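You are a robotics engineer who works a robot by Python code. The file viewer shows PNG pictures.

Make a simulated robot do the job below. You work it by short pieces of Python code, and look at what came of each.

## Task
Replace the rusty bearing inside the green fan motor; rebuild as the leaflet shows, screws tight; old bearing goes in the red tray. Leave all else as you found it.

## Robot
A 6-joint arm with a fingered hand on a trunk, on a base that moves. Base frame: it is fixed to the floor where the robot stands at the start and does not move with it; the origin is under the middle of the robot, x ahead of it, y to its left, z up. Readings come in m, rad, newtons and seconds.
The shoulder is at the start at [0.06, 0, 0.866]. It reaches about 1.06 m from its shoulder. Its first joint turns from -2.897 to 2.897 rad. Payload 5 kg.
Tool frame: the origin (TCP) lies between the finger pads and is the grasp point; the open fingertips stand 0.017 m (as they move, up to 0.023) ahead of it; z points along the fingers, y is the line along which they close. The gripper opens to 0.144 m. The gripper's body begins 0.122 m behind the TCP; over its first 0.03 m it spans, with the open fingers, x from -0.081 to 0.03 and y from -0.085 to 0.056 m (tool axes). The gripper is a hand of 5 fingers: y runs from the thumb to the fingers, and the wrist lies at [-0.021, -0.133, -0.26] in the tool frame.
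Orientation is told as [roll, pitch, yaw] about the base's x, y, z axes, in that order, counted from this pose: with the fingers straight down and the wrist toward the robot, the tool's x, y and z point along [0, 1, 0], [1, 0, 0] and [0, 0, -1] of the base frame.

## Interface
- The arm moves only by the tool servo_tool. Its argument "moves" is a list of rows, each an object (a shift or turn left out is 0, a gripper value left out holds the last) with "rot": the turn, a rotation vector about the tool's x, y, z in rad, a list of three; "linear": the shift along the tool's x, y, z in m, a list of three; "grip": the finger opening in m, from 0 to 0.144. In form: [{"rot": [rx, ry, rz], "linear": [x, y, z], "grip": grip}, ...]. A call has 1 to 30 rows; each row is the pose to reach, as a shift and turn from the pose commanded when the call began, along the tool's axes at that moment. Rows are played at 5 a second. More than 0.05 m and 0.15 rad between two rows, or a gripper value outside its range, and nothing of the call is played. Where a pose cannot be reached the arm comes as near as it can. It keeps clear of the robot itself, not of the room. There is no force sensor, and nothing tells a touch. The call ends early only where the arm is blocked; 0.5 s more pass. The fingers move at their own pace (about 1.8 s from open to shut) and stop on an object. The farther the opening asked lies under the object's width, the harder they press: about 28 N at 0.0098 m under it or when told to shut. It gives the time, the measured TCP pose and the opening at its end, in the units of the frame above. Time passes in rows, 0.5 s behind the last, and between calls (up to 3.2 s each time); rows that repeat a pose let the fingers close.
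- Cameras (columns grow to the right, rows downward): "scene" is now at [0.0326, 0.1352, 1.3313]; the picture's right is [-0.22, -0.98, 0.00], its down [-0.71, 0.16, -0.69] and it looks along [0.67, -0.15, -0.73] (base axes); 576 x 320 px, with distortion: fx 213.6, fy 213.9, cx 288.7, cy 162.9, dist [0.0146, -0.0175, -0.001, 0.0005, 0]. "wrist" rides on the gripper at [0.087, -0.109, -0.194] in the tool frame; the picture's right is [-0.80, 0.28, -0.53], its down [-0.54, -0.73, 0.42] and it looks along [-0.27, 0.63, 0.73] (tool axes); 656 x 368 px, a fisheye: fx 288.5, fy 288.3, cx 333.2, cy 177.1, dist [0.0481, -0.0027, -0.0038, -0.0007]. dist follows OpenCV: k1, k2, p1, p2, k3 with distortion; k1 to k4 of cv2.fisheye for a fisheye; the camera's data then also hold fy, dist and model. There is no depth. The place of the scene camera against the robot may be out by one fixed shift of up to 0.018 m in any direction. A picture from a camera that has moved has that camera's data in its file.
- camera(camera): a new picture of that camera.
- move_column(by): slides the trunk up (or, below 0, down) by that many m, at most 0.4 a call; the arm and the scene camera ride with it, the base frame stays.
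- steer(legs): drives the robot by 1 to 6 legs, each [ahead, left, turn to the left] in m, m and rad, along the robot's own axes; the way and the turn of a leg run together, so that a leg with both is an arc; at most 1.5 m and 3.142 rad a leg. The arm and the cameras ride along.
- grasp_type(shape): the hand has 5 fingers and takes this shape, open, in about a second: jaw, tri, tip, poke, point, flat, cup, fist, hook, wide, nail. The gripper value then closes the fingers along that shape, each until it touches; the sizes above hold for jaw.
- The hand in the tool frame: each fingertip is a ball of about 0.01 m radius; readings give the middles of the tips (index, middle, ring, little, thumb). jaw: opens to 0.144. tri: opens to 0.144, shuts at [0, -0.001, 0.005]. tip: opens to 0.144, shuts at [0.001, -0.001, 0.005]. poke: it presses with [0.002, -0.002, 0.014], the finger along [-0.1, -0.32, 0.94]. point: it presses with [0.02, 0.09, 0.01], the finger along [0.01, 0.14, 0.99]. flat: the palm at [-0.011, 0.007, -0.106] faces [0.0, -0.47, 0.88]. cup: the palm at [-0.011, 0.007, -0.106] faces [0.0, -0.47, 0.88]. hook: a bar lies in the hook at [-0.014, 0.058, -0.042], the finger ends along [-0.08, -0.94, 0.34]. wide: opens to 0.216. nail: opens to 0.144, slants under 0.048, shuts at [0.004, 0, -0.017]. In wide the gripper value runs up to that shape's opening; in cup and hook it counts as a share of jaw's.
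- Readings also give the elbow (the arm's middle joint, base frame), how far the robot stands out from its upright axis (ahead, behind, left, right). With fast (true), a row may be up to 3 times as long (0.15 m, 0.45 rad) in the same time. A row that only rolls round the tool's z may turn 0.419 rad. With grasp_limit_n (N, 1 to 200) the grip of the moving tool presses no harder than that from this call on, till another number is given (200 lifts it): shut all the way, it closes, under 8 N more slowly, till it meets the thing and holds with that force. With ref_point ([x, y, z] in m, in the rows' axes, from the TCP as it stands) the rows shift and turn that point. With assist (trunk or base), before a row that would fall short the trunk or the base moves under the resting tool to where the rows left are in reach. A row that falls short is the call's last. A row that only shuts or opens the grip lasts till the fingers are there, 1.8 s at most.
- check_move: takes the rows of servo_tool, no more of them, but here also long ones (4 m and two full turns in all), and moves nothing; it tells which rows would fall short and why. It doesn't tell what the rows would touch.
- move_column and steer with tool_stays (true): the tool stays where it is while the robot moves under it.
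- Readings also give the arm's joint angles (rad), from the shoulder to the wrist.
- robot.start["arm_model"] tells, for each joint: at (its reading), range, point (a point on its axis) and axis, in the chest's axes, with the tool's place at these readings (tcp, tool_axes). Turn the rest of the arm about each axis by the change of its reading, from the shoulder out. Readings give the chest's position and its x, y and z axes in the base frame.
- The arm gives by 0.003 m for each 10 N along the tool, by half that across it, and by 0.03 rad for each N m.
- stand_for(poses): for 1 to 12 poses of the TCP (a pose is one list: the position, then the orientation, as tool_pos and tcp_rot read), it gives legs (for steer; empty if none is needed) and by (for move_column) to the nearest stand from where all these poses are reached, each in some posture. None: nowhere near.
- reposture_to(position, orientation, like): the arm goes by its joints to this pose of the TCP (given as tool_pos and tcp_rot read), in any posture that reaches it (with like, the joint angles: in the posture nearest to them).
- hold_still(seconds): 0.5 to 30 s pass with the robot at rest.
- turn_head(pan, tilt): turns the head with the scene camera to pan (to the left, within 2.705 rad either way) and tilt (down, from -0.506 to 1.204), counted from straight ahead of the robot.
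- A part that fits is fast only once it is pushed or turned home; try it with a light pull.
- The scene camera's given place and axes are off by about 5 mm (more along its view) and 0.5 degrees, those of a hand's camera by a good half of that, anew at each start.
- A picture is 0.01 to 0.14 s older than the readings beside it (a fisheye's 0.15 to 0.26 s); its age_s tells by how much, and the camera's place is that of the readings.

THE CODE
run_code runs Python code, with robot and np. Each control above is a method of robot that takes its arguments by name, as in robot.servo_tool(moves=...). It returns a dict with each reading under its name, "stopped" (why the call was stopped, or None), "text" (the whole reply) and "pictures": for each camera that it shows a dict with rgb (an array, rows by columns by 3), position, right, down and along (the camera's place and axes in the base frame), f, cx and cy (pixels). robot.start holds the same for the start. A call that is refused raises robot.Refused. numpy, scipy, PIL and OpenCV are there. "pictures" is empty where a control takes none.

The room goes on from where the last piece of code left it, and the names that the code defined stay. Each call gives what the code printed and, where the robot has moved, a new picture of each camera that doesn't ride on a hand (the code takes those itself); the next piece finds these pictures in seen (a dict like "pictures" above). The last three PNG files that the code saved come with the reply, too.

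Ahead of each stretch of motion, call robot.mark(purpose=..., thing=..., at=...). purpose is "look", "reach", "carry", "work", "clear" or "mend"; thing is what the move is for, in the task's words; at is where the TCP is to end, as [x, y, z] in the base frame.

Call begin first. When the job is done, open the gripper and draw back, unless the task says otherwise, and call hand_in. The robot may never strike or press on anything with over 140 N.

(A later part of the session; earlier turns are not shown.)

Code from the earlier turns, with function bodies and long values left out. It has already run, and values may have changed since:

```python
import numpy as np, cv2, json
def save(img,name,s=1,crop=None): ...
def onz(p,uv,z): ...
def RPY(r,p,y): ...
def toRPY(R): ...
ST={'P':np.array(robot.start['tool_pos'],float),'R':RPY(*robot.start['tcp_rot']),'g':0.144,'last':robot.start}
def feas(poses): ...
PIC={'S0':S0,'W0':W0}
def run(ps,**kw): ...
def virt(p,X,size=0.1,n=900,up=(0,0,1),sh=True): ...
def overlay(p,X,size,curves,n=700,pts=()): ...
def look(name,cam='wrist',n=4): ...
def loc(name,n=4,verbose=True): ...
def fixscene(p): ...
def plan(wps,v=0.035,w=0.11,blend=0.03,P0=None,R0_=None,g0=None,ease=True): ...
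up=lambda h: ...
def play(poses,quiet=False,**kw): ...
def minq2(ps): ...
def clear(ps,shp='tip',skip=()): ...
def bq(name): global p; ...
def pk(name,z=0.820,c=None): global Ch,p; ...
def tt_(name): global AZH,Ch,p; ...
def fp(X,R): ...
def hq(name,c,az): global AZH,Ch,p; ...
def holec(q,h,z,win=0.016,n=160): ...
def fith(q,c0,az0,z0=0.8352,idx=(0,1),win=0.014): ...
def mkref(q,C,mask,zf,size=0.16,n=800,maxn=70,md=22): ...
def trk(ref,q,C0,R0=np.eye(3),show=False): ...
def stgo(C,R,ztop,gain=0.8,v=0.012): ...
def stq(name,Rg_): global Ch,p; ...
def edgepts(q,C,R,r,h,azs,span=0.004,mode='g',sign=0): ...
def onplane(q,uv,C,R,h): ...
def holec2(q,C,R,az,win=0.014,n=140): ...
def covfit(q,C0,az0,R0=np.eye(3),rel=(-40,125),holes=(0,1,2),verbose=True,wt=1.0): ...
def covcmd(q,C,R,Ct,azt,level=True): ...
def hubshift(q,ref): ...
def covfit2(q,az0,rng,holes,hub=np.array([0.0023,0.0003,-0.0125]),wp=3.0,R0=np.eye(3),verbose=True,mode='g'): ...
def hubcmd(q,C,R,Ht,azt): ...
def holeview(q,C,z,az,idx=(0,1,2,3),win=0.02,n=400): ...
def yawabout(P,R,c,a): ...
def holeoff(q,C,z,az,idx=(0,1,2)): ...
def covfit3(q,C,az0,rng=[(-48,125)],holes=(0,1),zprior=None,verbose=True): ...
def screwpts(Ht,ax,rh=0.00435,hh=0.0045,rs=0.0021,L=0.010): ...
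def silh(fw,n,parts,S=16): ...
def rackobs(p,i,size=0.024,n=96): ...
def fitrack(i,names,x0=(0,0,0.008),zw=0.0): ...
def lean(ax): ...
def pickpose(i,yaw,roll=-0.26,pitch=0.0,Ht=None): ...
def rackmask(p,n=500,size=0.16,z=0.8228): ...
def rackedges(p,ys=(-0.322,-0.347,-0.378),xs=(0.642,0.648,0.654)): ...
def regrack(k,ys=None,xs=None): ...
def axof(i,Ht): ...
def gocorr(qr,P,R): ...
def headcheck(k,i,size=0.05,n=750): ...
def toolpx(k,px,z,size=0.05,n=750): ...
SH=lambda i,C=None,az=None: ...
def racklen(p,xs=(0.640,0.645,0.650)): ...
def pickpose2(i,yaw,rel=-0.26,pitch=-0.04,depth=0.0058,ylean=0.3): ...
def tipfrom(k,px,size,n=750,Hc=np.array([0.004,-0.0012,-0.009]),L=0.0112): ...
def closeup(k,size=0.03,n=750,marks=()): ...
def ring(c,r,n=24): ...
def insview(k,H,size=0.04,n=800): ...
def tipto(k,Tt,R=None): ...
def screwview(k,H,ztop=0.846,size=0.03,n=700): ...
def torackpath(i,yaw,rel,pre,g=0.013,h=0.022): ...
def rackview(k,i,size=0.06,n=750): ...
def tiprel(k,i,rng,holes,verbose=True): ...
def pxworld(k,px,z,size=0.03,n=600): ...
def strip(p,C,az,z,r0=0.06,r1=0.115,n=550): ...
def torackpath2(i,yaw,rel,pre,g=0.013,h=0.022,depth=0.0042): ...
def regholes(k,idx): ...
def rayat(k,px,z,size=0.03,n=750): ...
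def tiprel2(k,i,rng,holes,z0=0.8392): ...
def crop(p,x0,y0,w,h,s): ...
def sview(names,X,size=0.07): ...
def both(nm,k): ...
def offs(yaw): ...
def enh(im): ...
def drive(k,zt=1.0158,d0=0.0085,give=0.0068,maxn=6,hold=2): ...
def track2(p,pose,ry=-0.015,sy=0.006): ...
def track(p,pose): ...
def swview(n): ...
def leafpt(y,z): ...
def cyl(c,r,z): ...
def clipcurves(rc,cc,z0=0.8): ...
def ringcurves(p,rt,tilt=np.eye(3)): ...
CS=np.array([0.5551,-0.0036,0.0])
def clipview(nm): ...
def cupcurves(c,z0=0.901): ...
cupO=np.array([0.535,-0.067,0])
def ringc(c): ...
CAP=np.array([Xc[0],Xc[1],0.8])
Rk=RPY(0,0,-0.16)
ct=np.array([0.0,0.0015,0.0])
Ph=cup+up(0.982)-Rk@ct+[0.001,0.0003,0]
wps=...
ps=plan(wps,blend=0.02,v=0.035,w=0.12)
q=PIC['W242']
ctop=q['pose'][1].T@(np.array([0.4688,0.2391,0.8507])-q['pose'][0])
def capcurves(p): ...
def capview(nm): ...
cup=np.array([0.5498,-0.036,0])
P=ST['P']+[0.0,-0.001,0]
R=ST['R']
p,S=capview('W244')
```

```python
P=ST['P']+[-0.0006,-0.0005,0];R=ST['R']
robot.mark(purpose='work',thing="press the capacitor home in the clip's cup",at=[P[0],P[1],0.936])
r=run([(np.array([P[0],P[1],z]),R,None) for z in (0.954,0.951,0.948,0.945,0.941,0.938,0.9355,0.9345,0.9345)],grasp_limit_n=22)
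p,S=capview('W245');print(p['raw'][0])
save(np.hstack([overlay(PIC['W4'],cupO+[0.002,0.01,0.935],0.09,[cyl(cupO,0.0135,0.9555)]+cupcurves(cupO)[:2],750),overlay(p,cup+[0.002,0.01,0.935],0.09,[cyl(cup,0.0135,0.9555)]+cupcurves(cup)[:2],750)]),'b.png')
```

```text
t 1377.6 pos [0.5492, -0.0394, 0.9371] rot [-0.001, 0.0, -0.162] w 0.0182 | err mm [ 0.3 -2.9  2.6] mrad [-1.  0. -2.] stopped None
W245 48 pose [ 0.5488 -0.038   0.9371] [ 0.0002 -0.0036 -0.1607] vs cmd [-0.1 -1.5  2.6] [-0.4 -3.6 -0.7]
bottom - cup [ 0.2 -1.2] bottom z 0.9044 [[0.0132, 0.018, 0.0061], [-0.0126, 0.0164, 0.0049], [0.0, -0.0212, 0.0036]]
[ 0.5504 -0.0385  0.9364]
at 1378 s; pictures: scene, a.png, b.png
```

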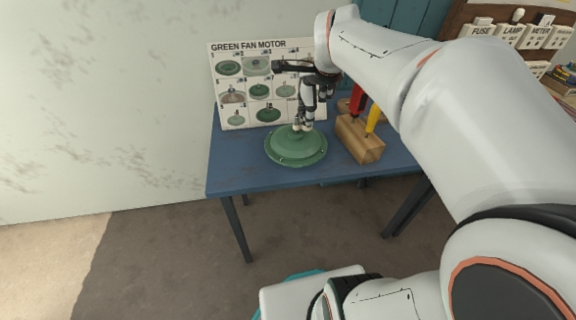

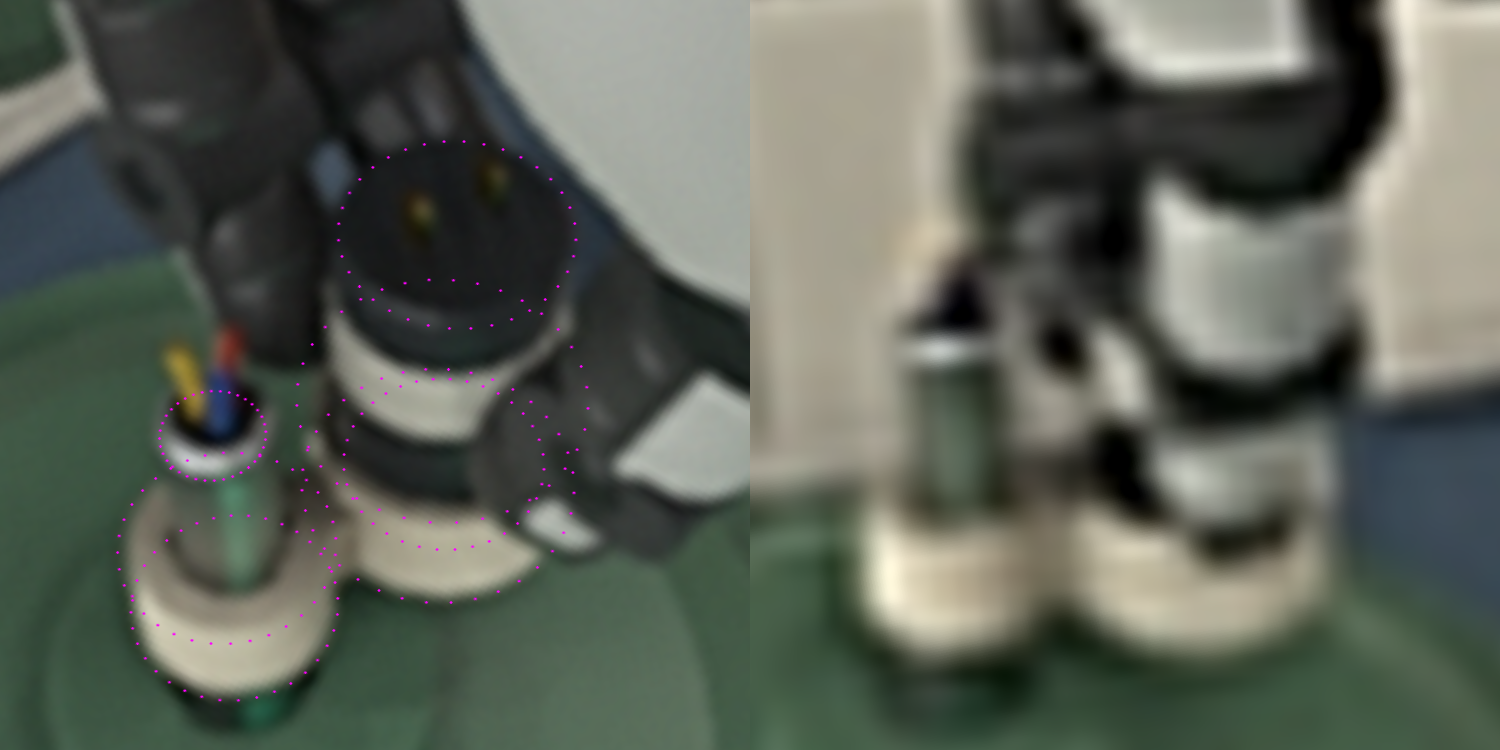

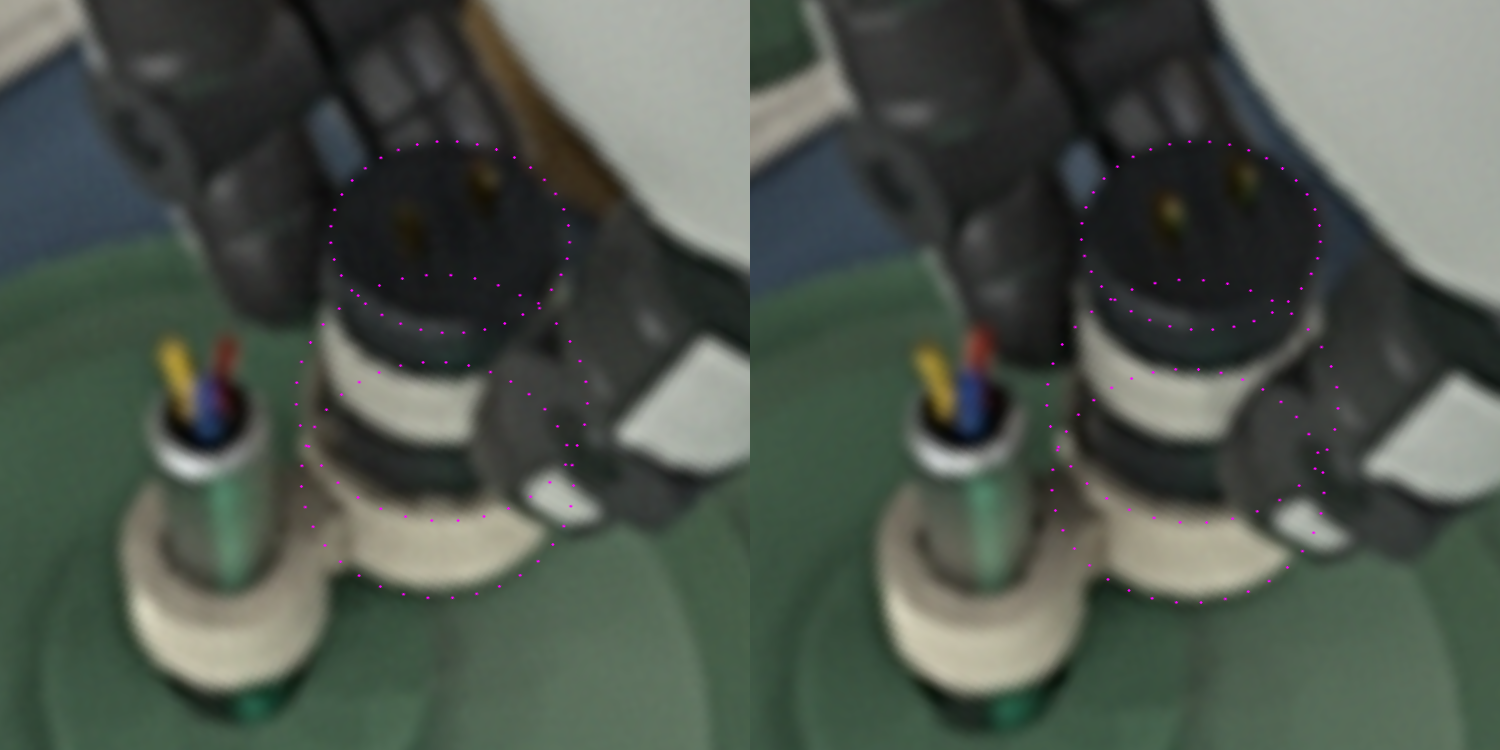

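```python
P=ST['P'].copy();R=ST['R'];P[1]-=0.0005
z=lambda h:np.array([P[0],P[1],h])
play([(z(0.937),R,None),(z(0.937),R,0.034),(z(0.938),R,0.034),(z(0.942),R,0.034),(z(0.946),R,0.034),(z(0.946),R,0.034)],grasp_limit_n=22)
p=loc('W246',8)
play([(z(0.946),R,0.0)]*2,grasp_limit_n=28)
r=run([(z(h),R,None) for h in (0.944,0.942,0.940,0.9385,0.9385)],grasp_limit_n=28)
p=loc('W247',8);print(p['raw'][0],ST['last']['fingertips'])
save(np.hstack([virt(PIC['W3'],cupO+[0.002,0.01,0.935],0.07,500)[0]]+[virt(PIC[n],cup+[0.002,0.01,0.935],0.07,500)[0] for n in ('W246','W247')]),'b.png')
```

```text
t 1379.7 pos [0.5485, -0.0389, 0.9458] rot [-0.001, 0.001, -0.162] w 0.0345 | err mm [-0.4 -1.9 -0.2] mrad [-1.  1. -2.] stopped None
W246 47 pose [ 0.5489 -0.0375  0.9436] [ 0.0005 -0.0003 -0.1619] vs cmd [ 0.  -0.5 -2.4] [ 0.4 -0.3 -1.9]
t 1381.0 pos [0.5493, -0.0375, 0.9457] rot [0.001, 0.001, -0.162] w 0.0206 | err mm [ 0.4 -0.5 -0.3] mrad [ 1.  1. -2.] stopped None
t 1382.2 pos [0.5487, -0.0375, 0.9434] rot [0.001, 0.0, -0.162] w 0.0184 | err mm [-0.2 -0.5  4.9] mrad [ 1. -0. -2.] stopped None
W247 46 pose [ 0.5492 -0.0381  0.9434] [ 0.0015 -0.0039 -0.1611] vs cmd [ 0.3 -1.1  4.9] [ 0.8 -4.1 -1.1]
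[ 0.5493 -0.0402  0.9433] [[0.0117, 0.0182, 0.0053], [-0.013, 0.0168, 0.0048], [-0.0351, -0.006, -0.093], [-0.0513, -0.0065, -0.0994], [0.0004, -0.0208, 0.0045]]
at 1382 s; pictures: scene, b.png
```

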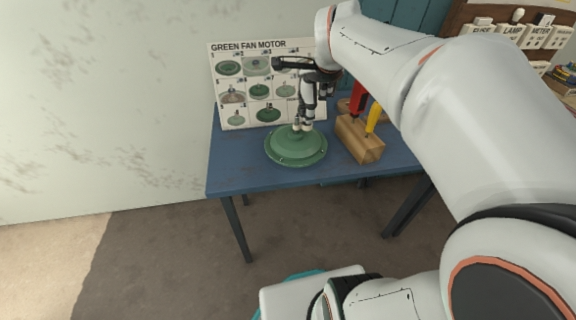

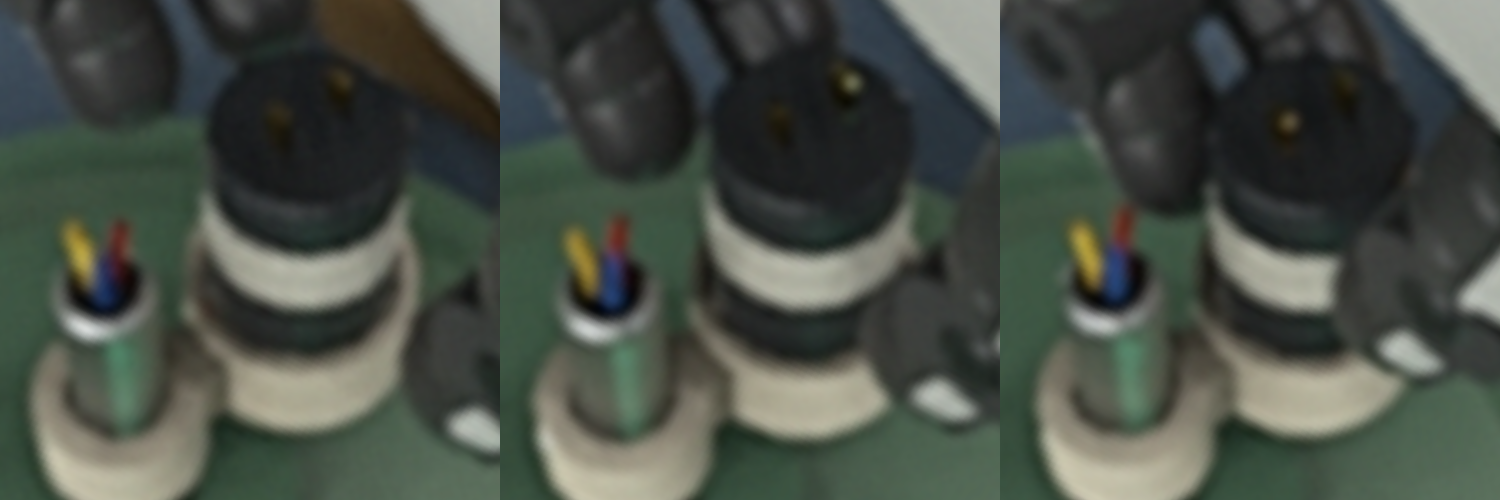

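```python
r=run([(z(h),R,None) for h in (0.942,0.945,0.9464)],grasp_limit_n=28)
p=loc('W248',10);print(p['raw'][0])
def prof(n,c):
    im=virt(PIC[n],c+[0.002,0.01,0.935],0.07,500,sh=False)[0].astype(float).mean(2)[:,285:315].mean(1);g=np.gradient(im)
    def pk(a,b,s):
        i=a+np.argmax(s*g[a:b]);w=np.maximum(s*g[i-8:i+9]-0.5*s*g[i],0);return round(i+((np.arange(-8,9)*w).sum()/w.sum()),1)
    e=[pk(230,275,1),pk(290,335,-1),pk(340,380,1),pk(415,460,-1)];return e,round(e[2]-e[1],1),round(e[3]-e[1],1)
print('orig',prof('W3',cupO),prof('W4',cupO))
for n in ('W245','W246','W247','W248'): print(n,prof(n,cup))
save(np.hstack([virt(PIC['W4'],cupO+[0.002,0.01,0.925],0.09,500)[0]]+[virt(PIC[n],cup+[0.002,0.01,0.925],0.09,500)[0] for n in ('W247','W248')]),'b.png')
```

```text
t 1383.5 pos [0.5489, -0.0377, 0.9448] rot [0.001, 0.003, -0.162] w 0.0178 | err mm [-0.  -0.7 -1.6] mrad [ 1.  3. -2.] stopped None
W248 47 pose [ 0.5492 -0.0368  0.9444] [ 0.0012  0.     -0.1611] vs cmd [ 0.3  0.1 -2. ] [ 1.2 -0.2 -1.1]
[ 0.5494 -0.0383  0.9441]
orig ([np.float64(255.7), np.float64(307.5), np.float64(358.1), np.float64(430.0)], np.float64(50.6), np.float64(122.5)) ([np.float64(253.7), np.float64(306.8), np.float64(367.5), np.float64(431.1)], np.float64(60.7), np.float64(124.3))
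W245 ([np.float64(248.8), np.float64(303.6), np.float64(370.4), np.float64(437.9)], np.float64(66.8), np.float64(134.3))
W246 ([np.float64(254.1), np.float64(307.9), np.float64(370.0), np.float64(436.9)], np.float64(62.1), np.float64(129.0))
W247 ([np.float64(255.6), np.float64(309.4), np.float64(365.6), np.float64(434.1)], np.float64(56.2), np.float64(124.7))
W248 ([np.float64(259.9), np.float64(312.3), np.float64(371.0), np.float64(436.1)], np.float64(58.7), np.float64(123.8))
at 1384 s; pictures: scene, b.png
```

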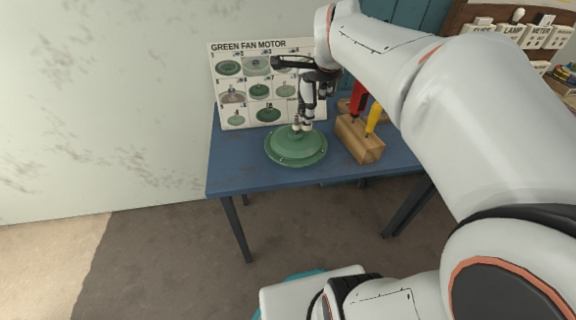

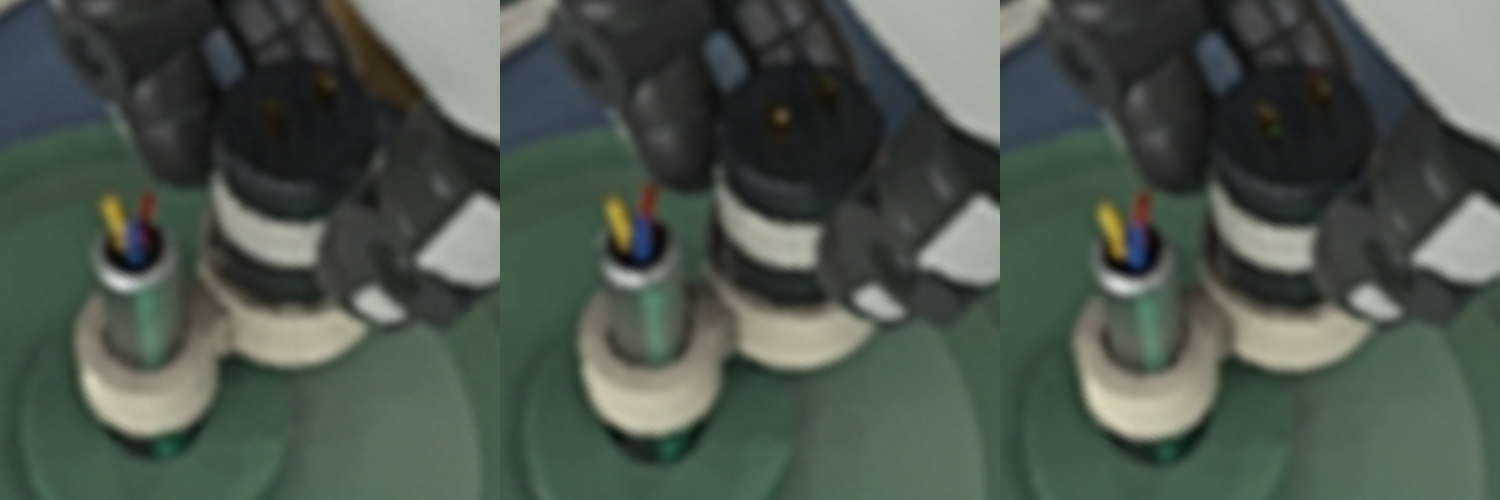

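```python
Pe=np.array([0.50,0.03,1.10]);Re=RPY(-0.1,0,-0.3)
robot.mark(purpose='clear',thing='let go of the capacitor and draw back',at=Pe.tolist())
play([(z(0.9445),R,None),(z(0.9445),R,0.042),(z(0.9445),R,0.042),(z(0.9445),R,0.042)],grasp_limit_n=200)
wps=[(z(1.0),R,0.05,0.025),(Pe,Re,0.09)]
ps=plan(wps,blend=0.015,v=0.035,w=0.1);print(feas(ps),minq2(ps));clear(ps,'tri',skip=('clip','leaf','cap'))
assert minq2(ps)>-0.40
run(ps)
p=loc('W249',10);S=fixscene(look('sW249','scene',12))
save(cv2.resize(p['rgb'],None,fx=2,fy=2,interpolation=cv2.INTER_CUBIC),'a.png')
save(np.hstack([virt(p,CS+up(0.88),0.28,750)[0],virt(S,CS+up(0.88),0.28,750)[0]]),'b.png')
```

```text
t 1385.8 pos [0.5488, -0.0379, 0.9445] rot [-0.001, 0.003, -0.162] w 0.0416 | err mm [-0.1 -0.9  0. ] mrad [-1.  3. -2.] stopped None
(np.float64(1.4746535321056718e-06), np.float64(0.09074553537025905), np.float64(0.13787685549070994), array([-0.2312, -0.2866,  0.    ,  1.5911, -0.8591,  1.5701,  0.0314])) -0.3002251442090747
shaft 25 mm@0 [12, 33, 5]
t 1387.7 pos [0.4978, 0.0268, 1.0992] rot [-0.101, -0.002, -0.299] w 0.0853 | err mm [-2.2 -3.2 -0.8] mrad [-2. -2.  1.] stopped None
W249 64 pose [0.4978 0.0276 1.0979] [-0.1    -0.0113 -0.2978] vs cmd [-2.2 -2.4 -2.1] [ -3.3 -10.8   2.2]
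at 1388 s; pictures: scene, a.png, b.png
```

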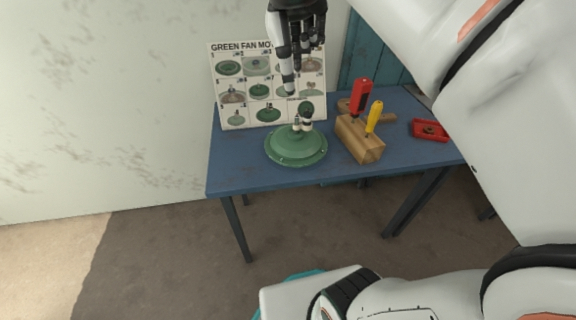

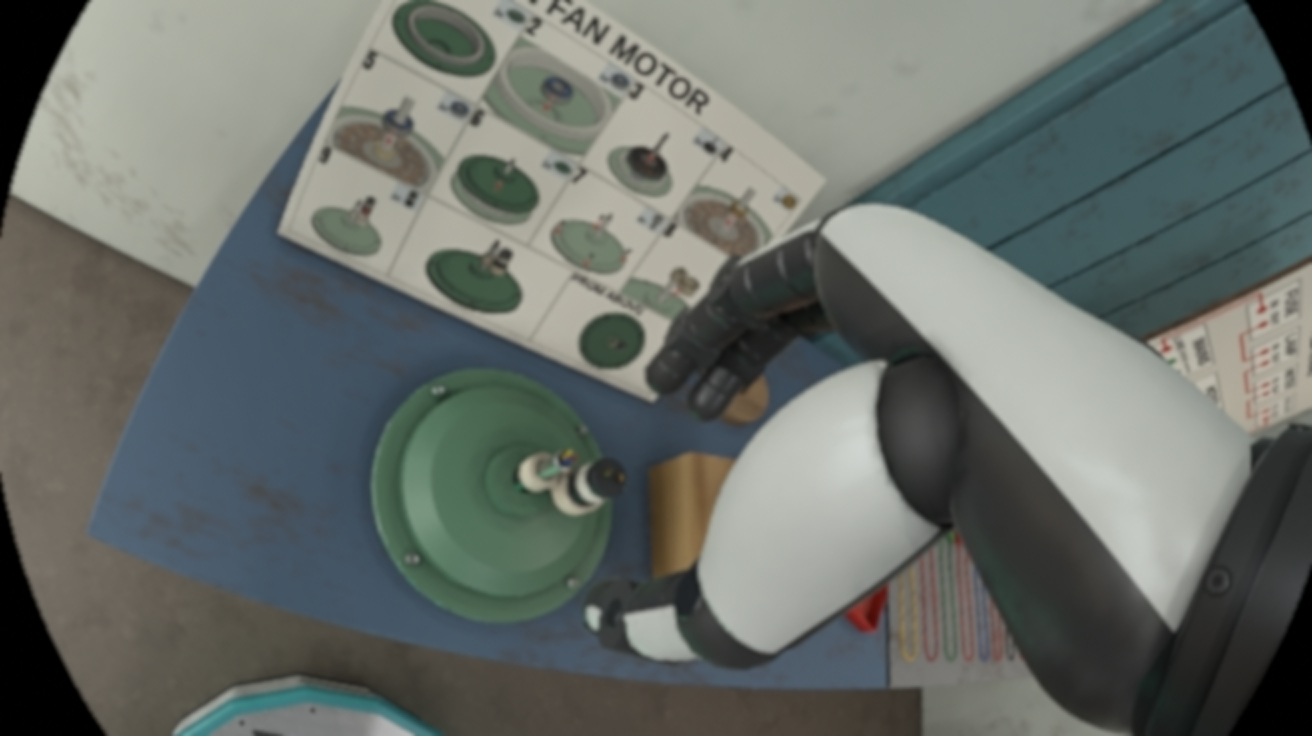

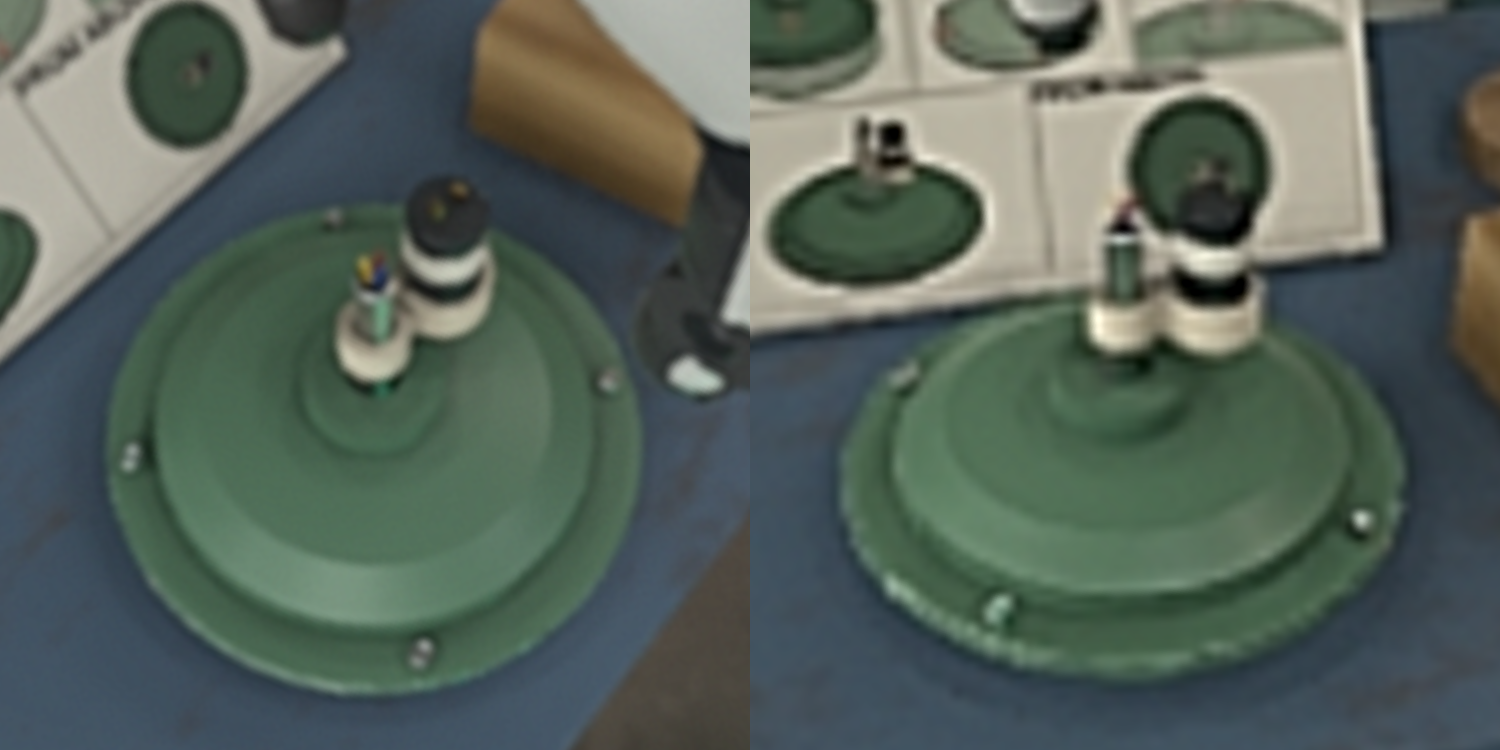

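```python
def cr(s): return cv2.resize(np.ascontiguousarray(s['rgb'][30:210,195:475]),None,fx=5,fy=5,interpolation=cv2.INTER_CUBIC)
save(np.vstack([cr(PIC['S0']),cr(S)]),'a.png')
c0=np.array([0.541,-0.0344,0]);ims=[];ims0=[]
for i in range(4):
    a=np.radians(48.3+90*i);Y=CS+[0.097*np.cos(a),0.097*np.sin(a),0.8435];ims.append(overlay(p,Y,0.035,[],350,[Y]))
    a=np.radians(35.7+90*i);Y=c0+[0.097*np.cos(a),0.097*np.sin(a),0.8435];ims0.append(overlay(PIC['W2'],Y,0.035,[],350,[Y]))
save(np.vstack([np.hstack(ims0),np.hstack(ims)]),'b.png')
print(np.linalg.norm((CS-c0)[:2]))
```

```text
0.0338740313514645
at 1388 s; pictures: a.png, b.png
```

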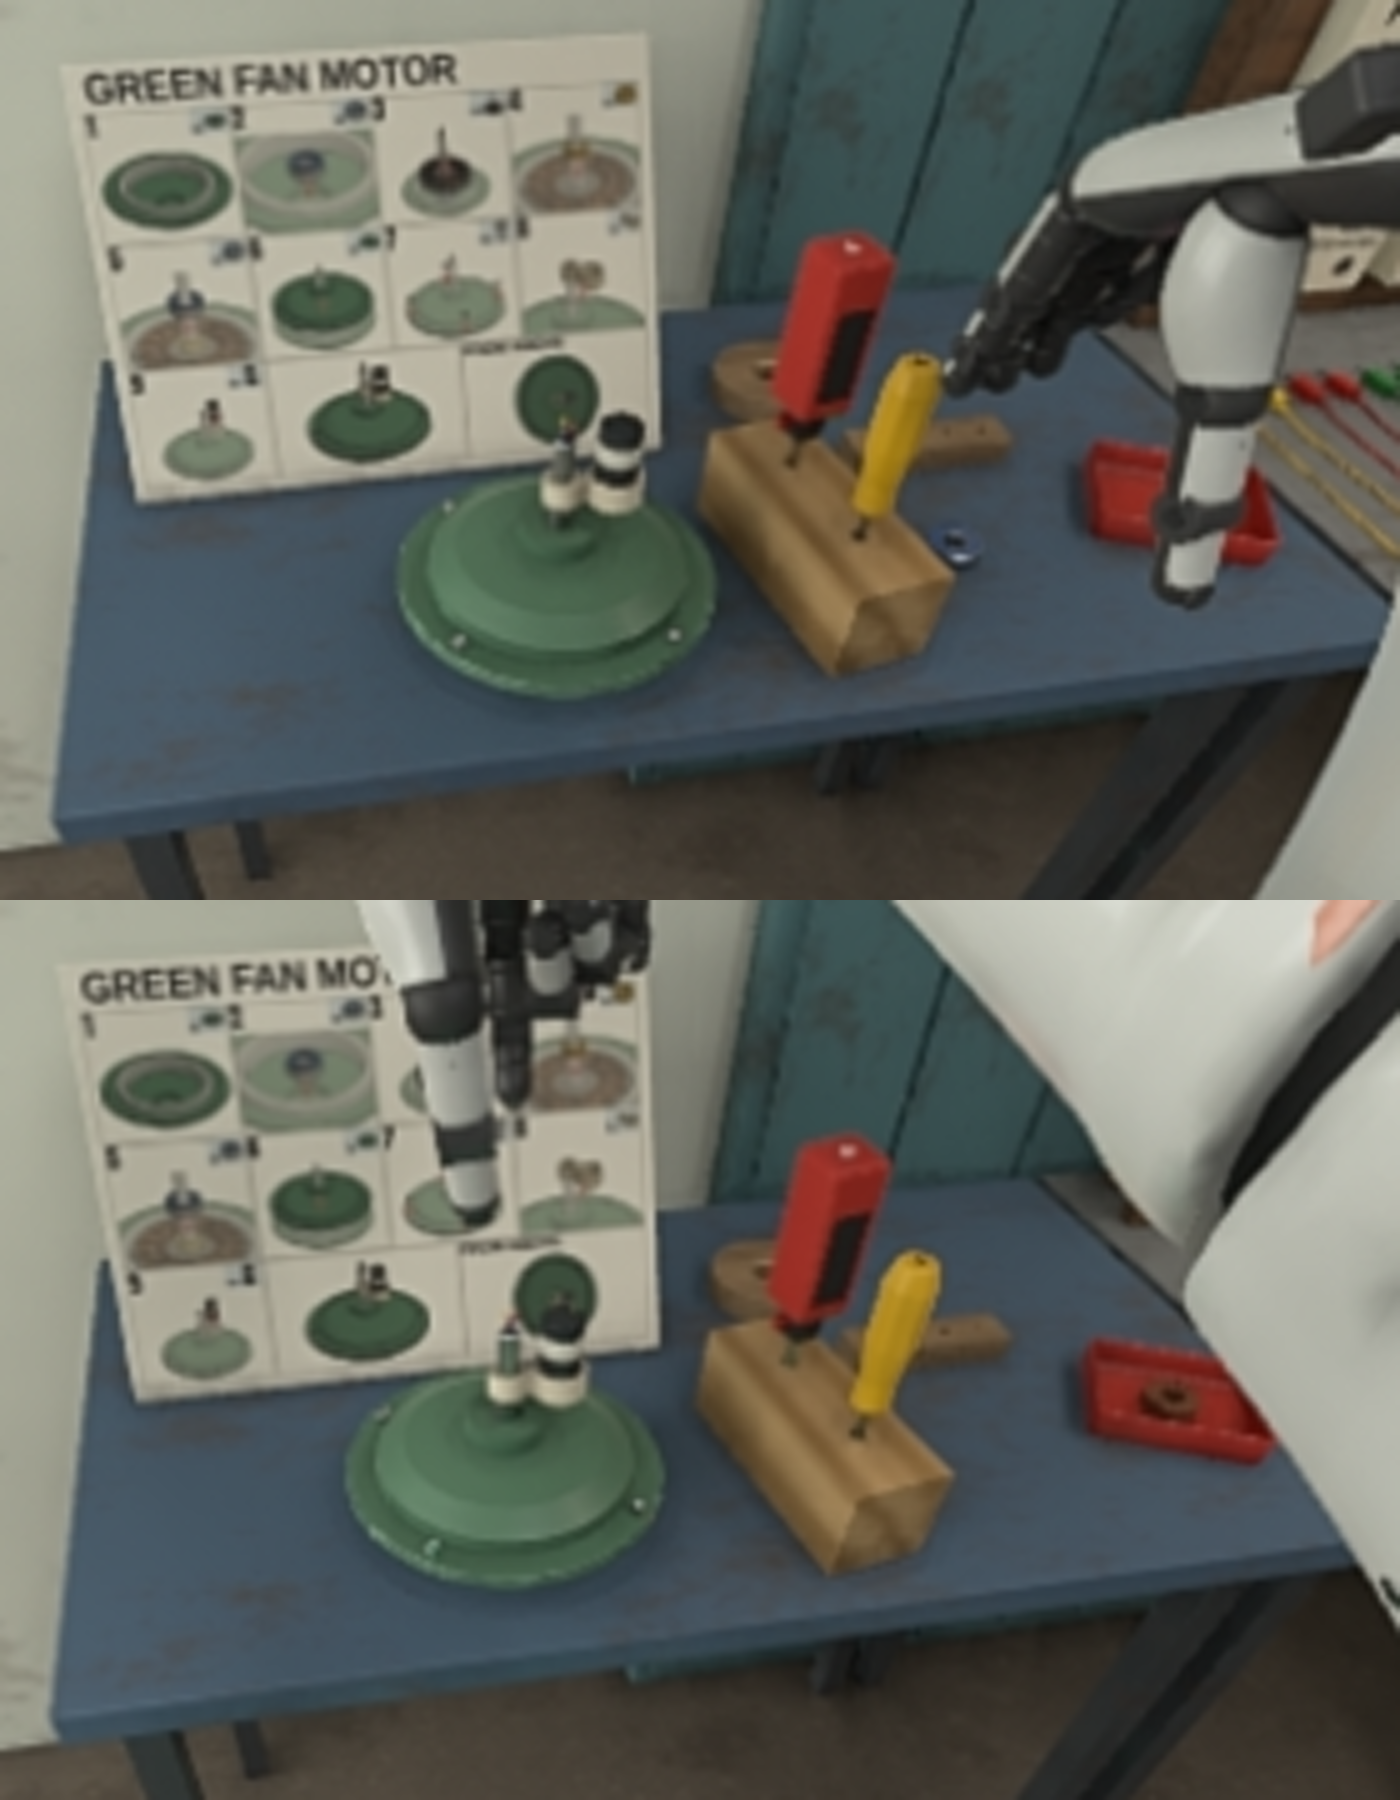

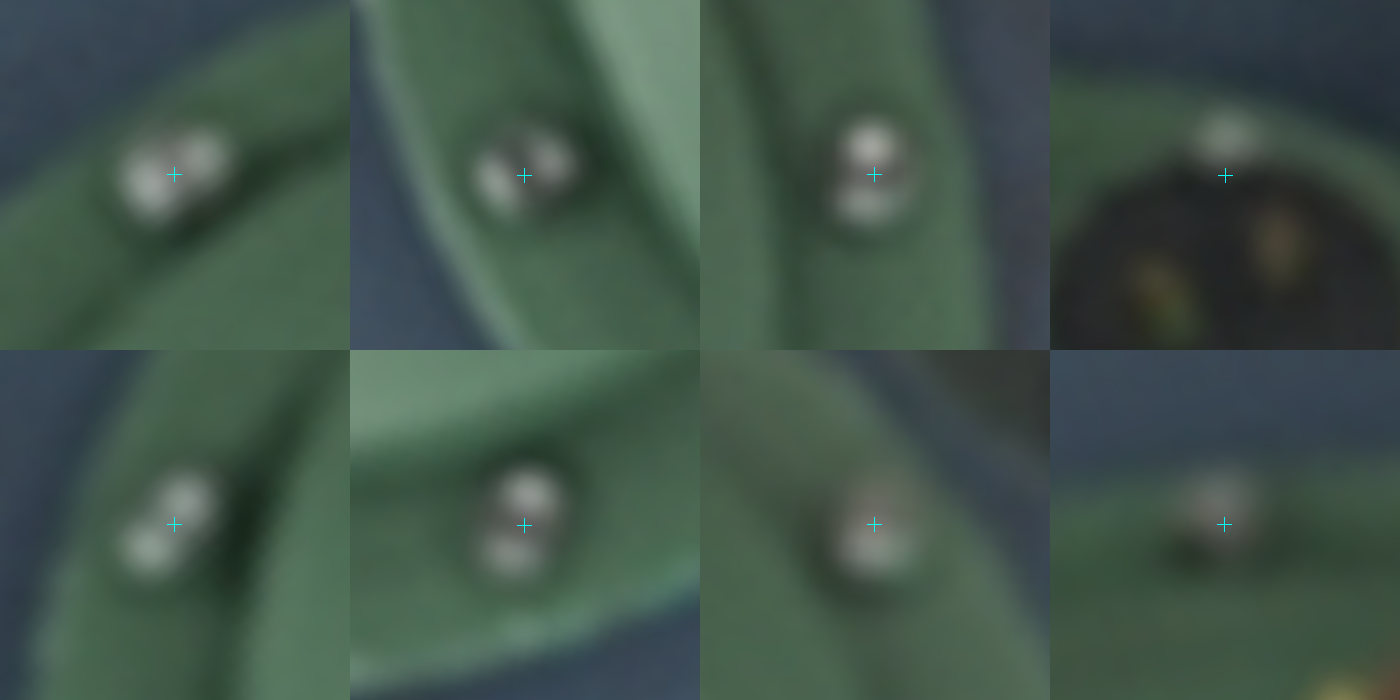

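Request:
hand_in()

```text
Handed in.
```

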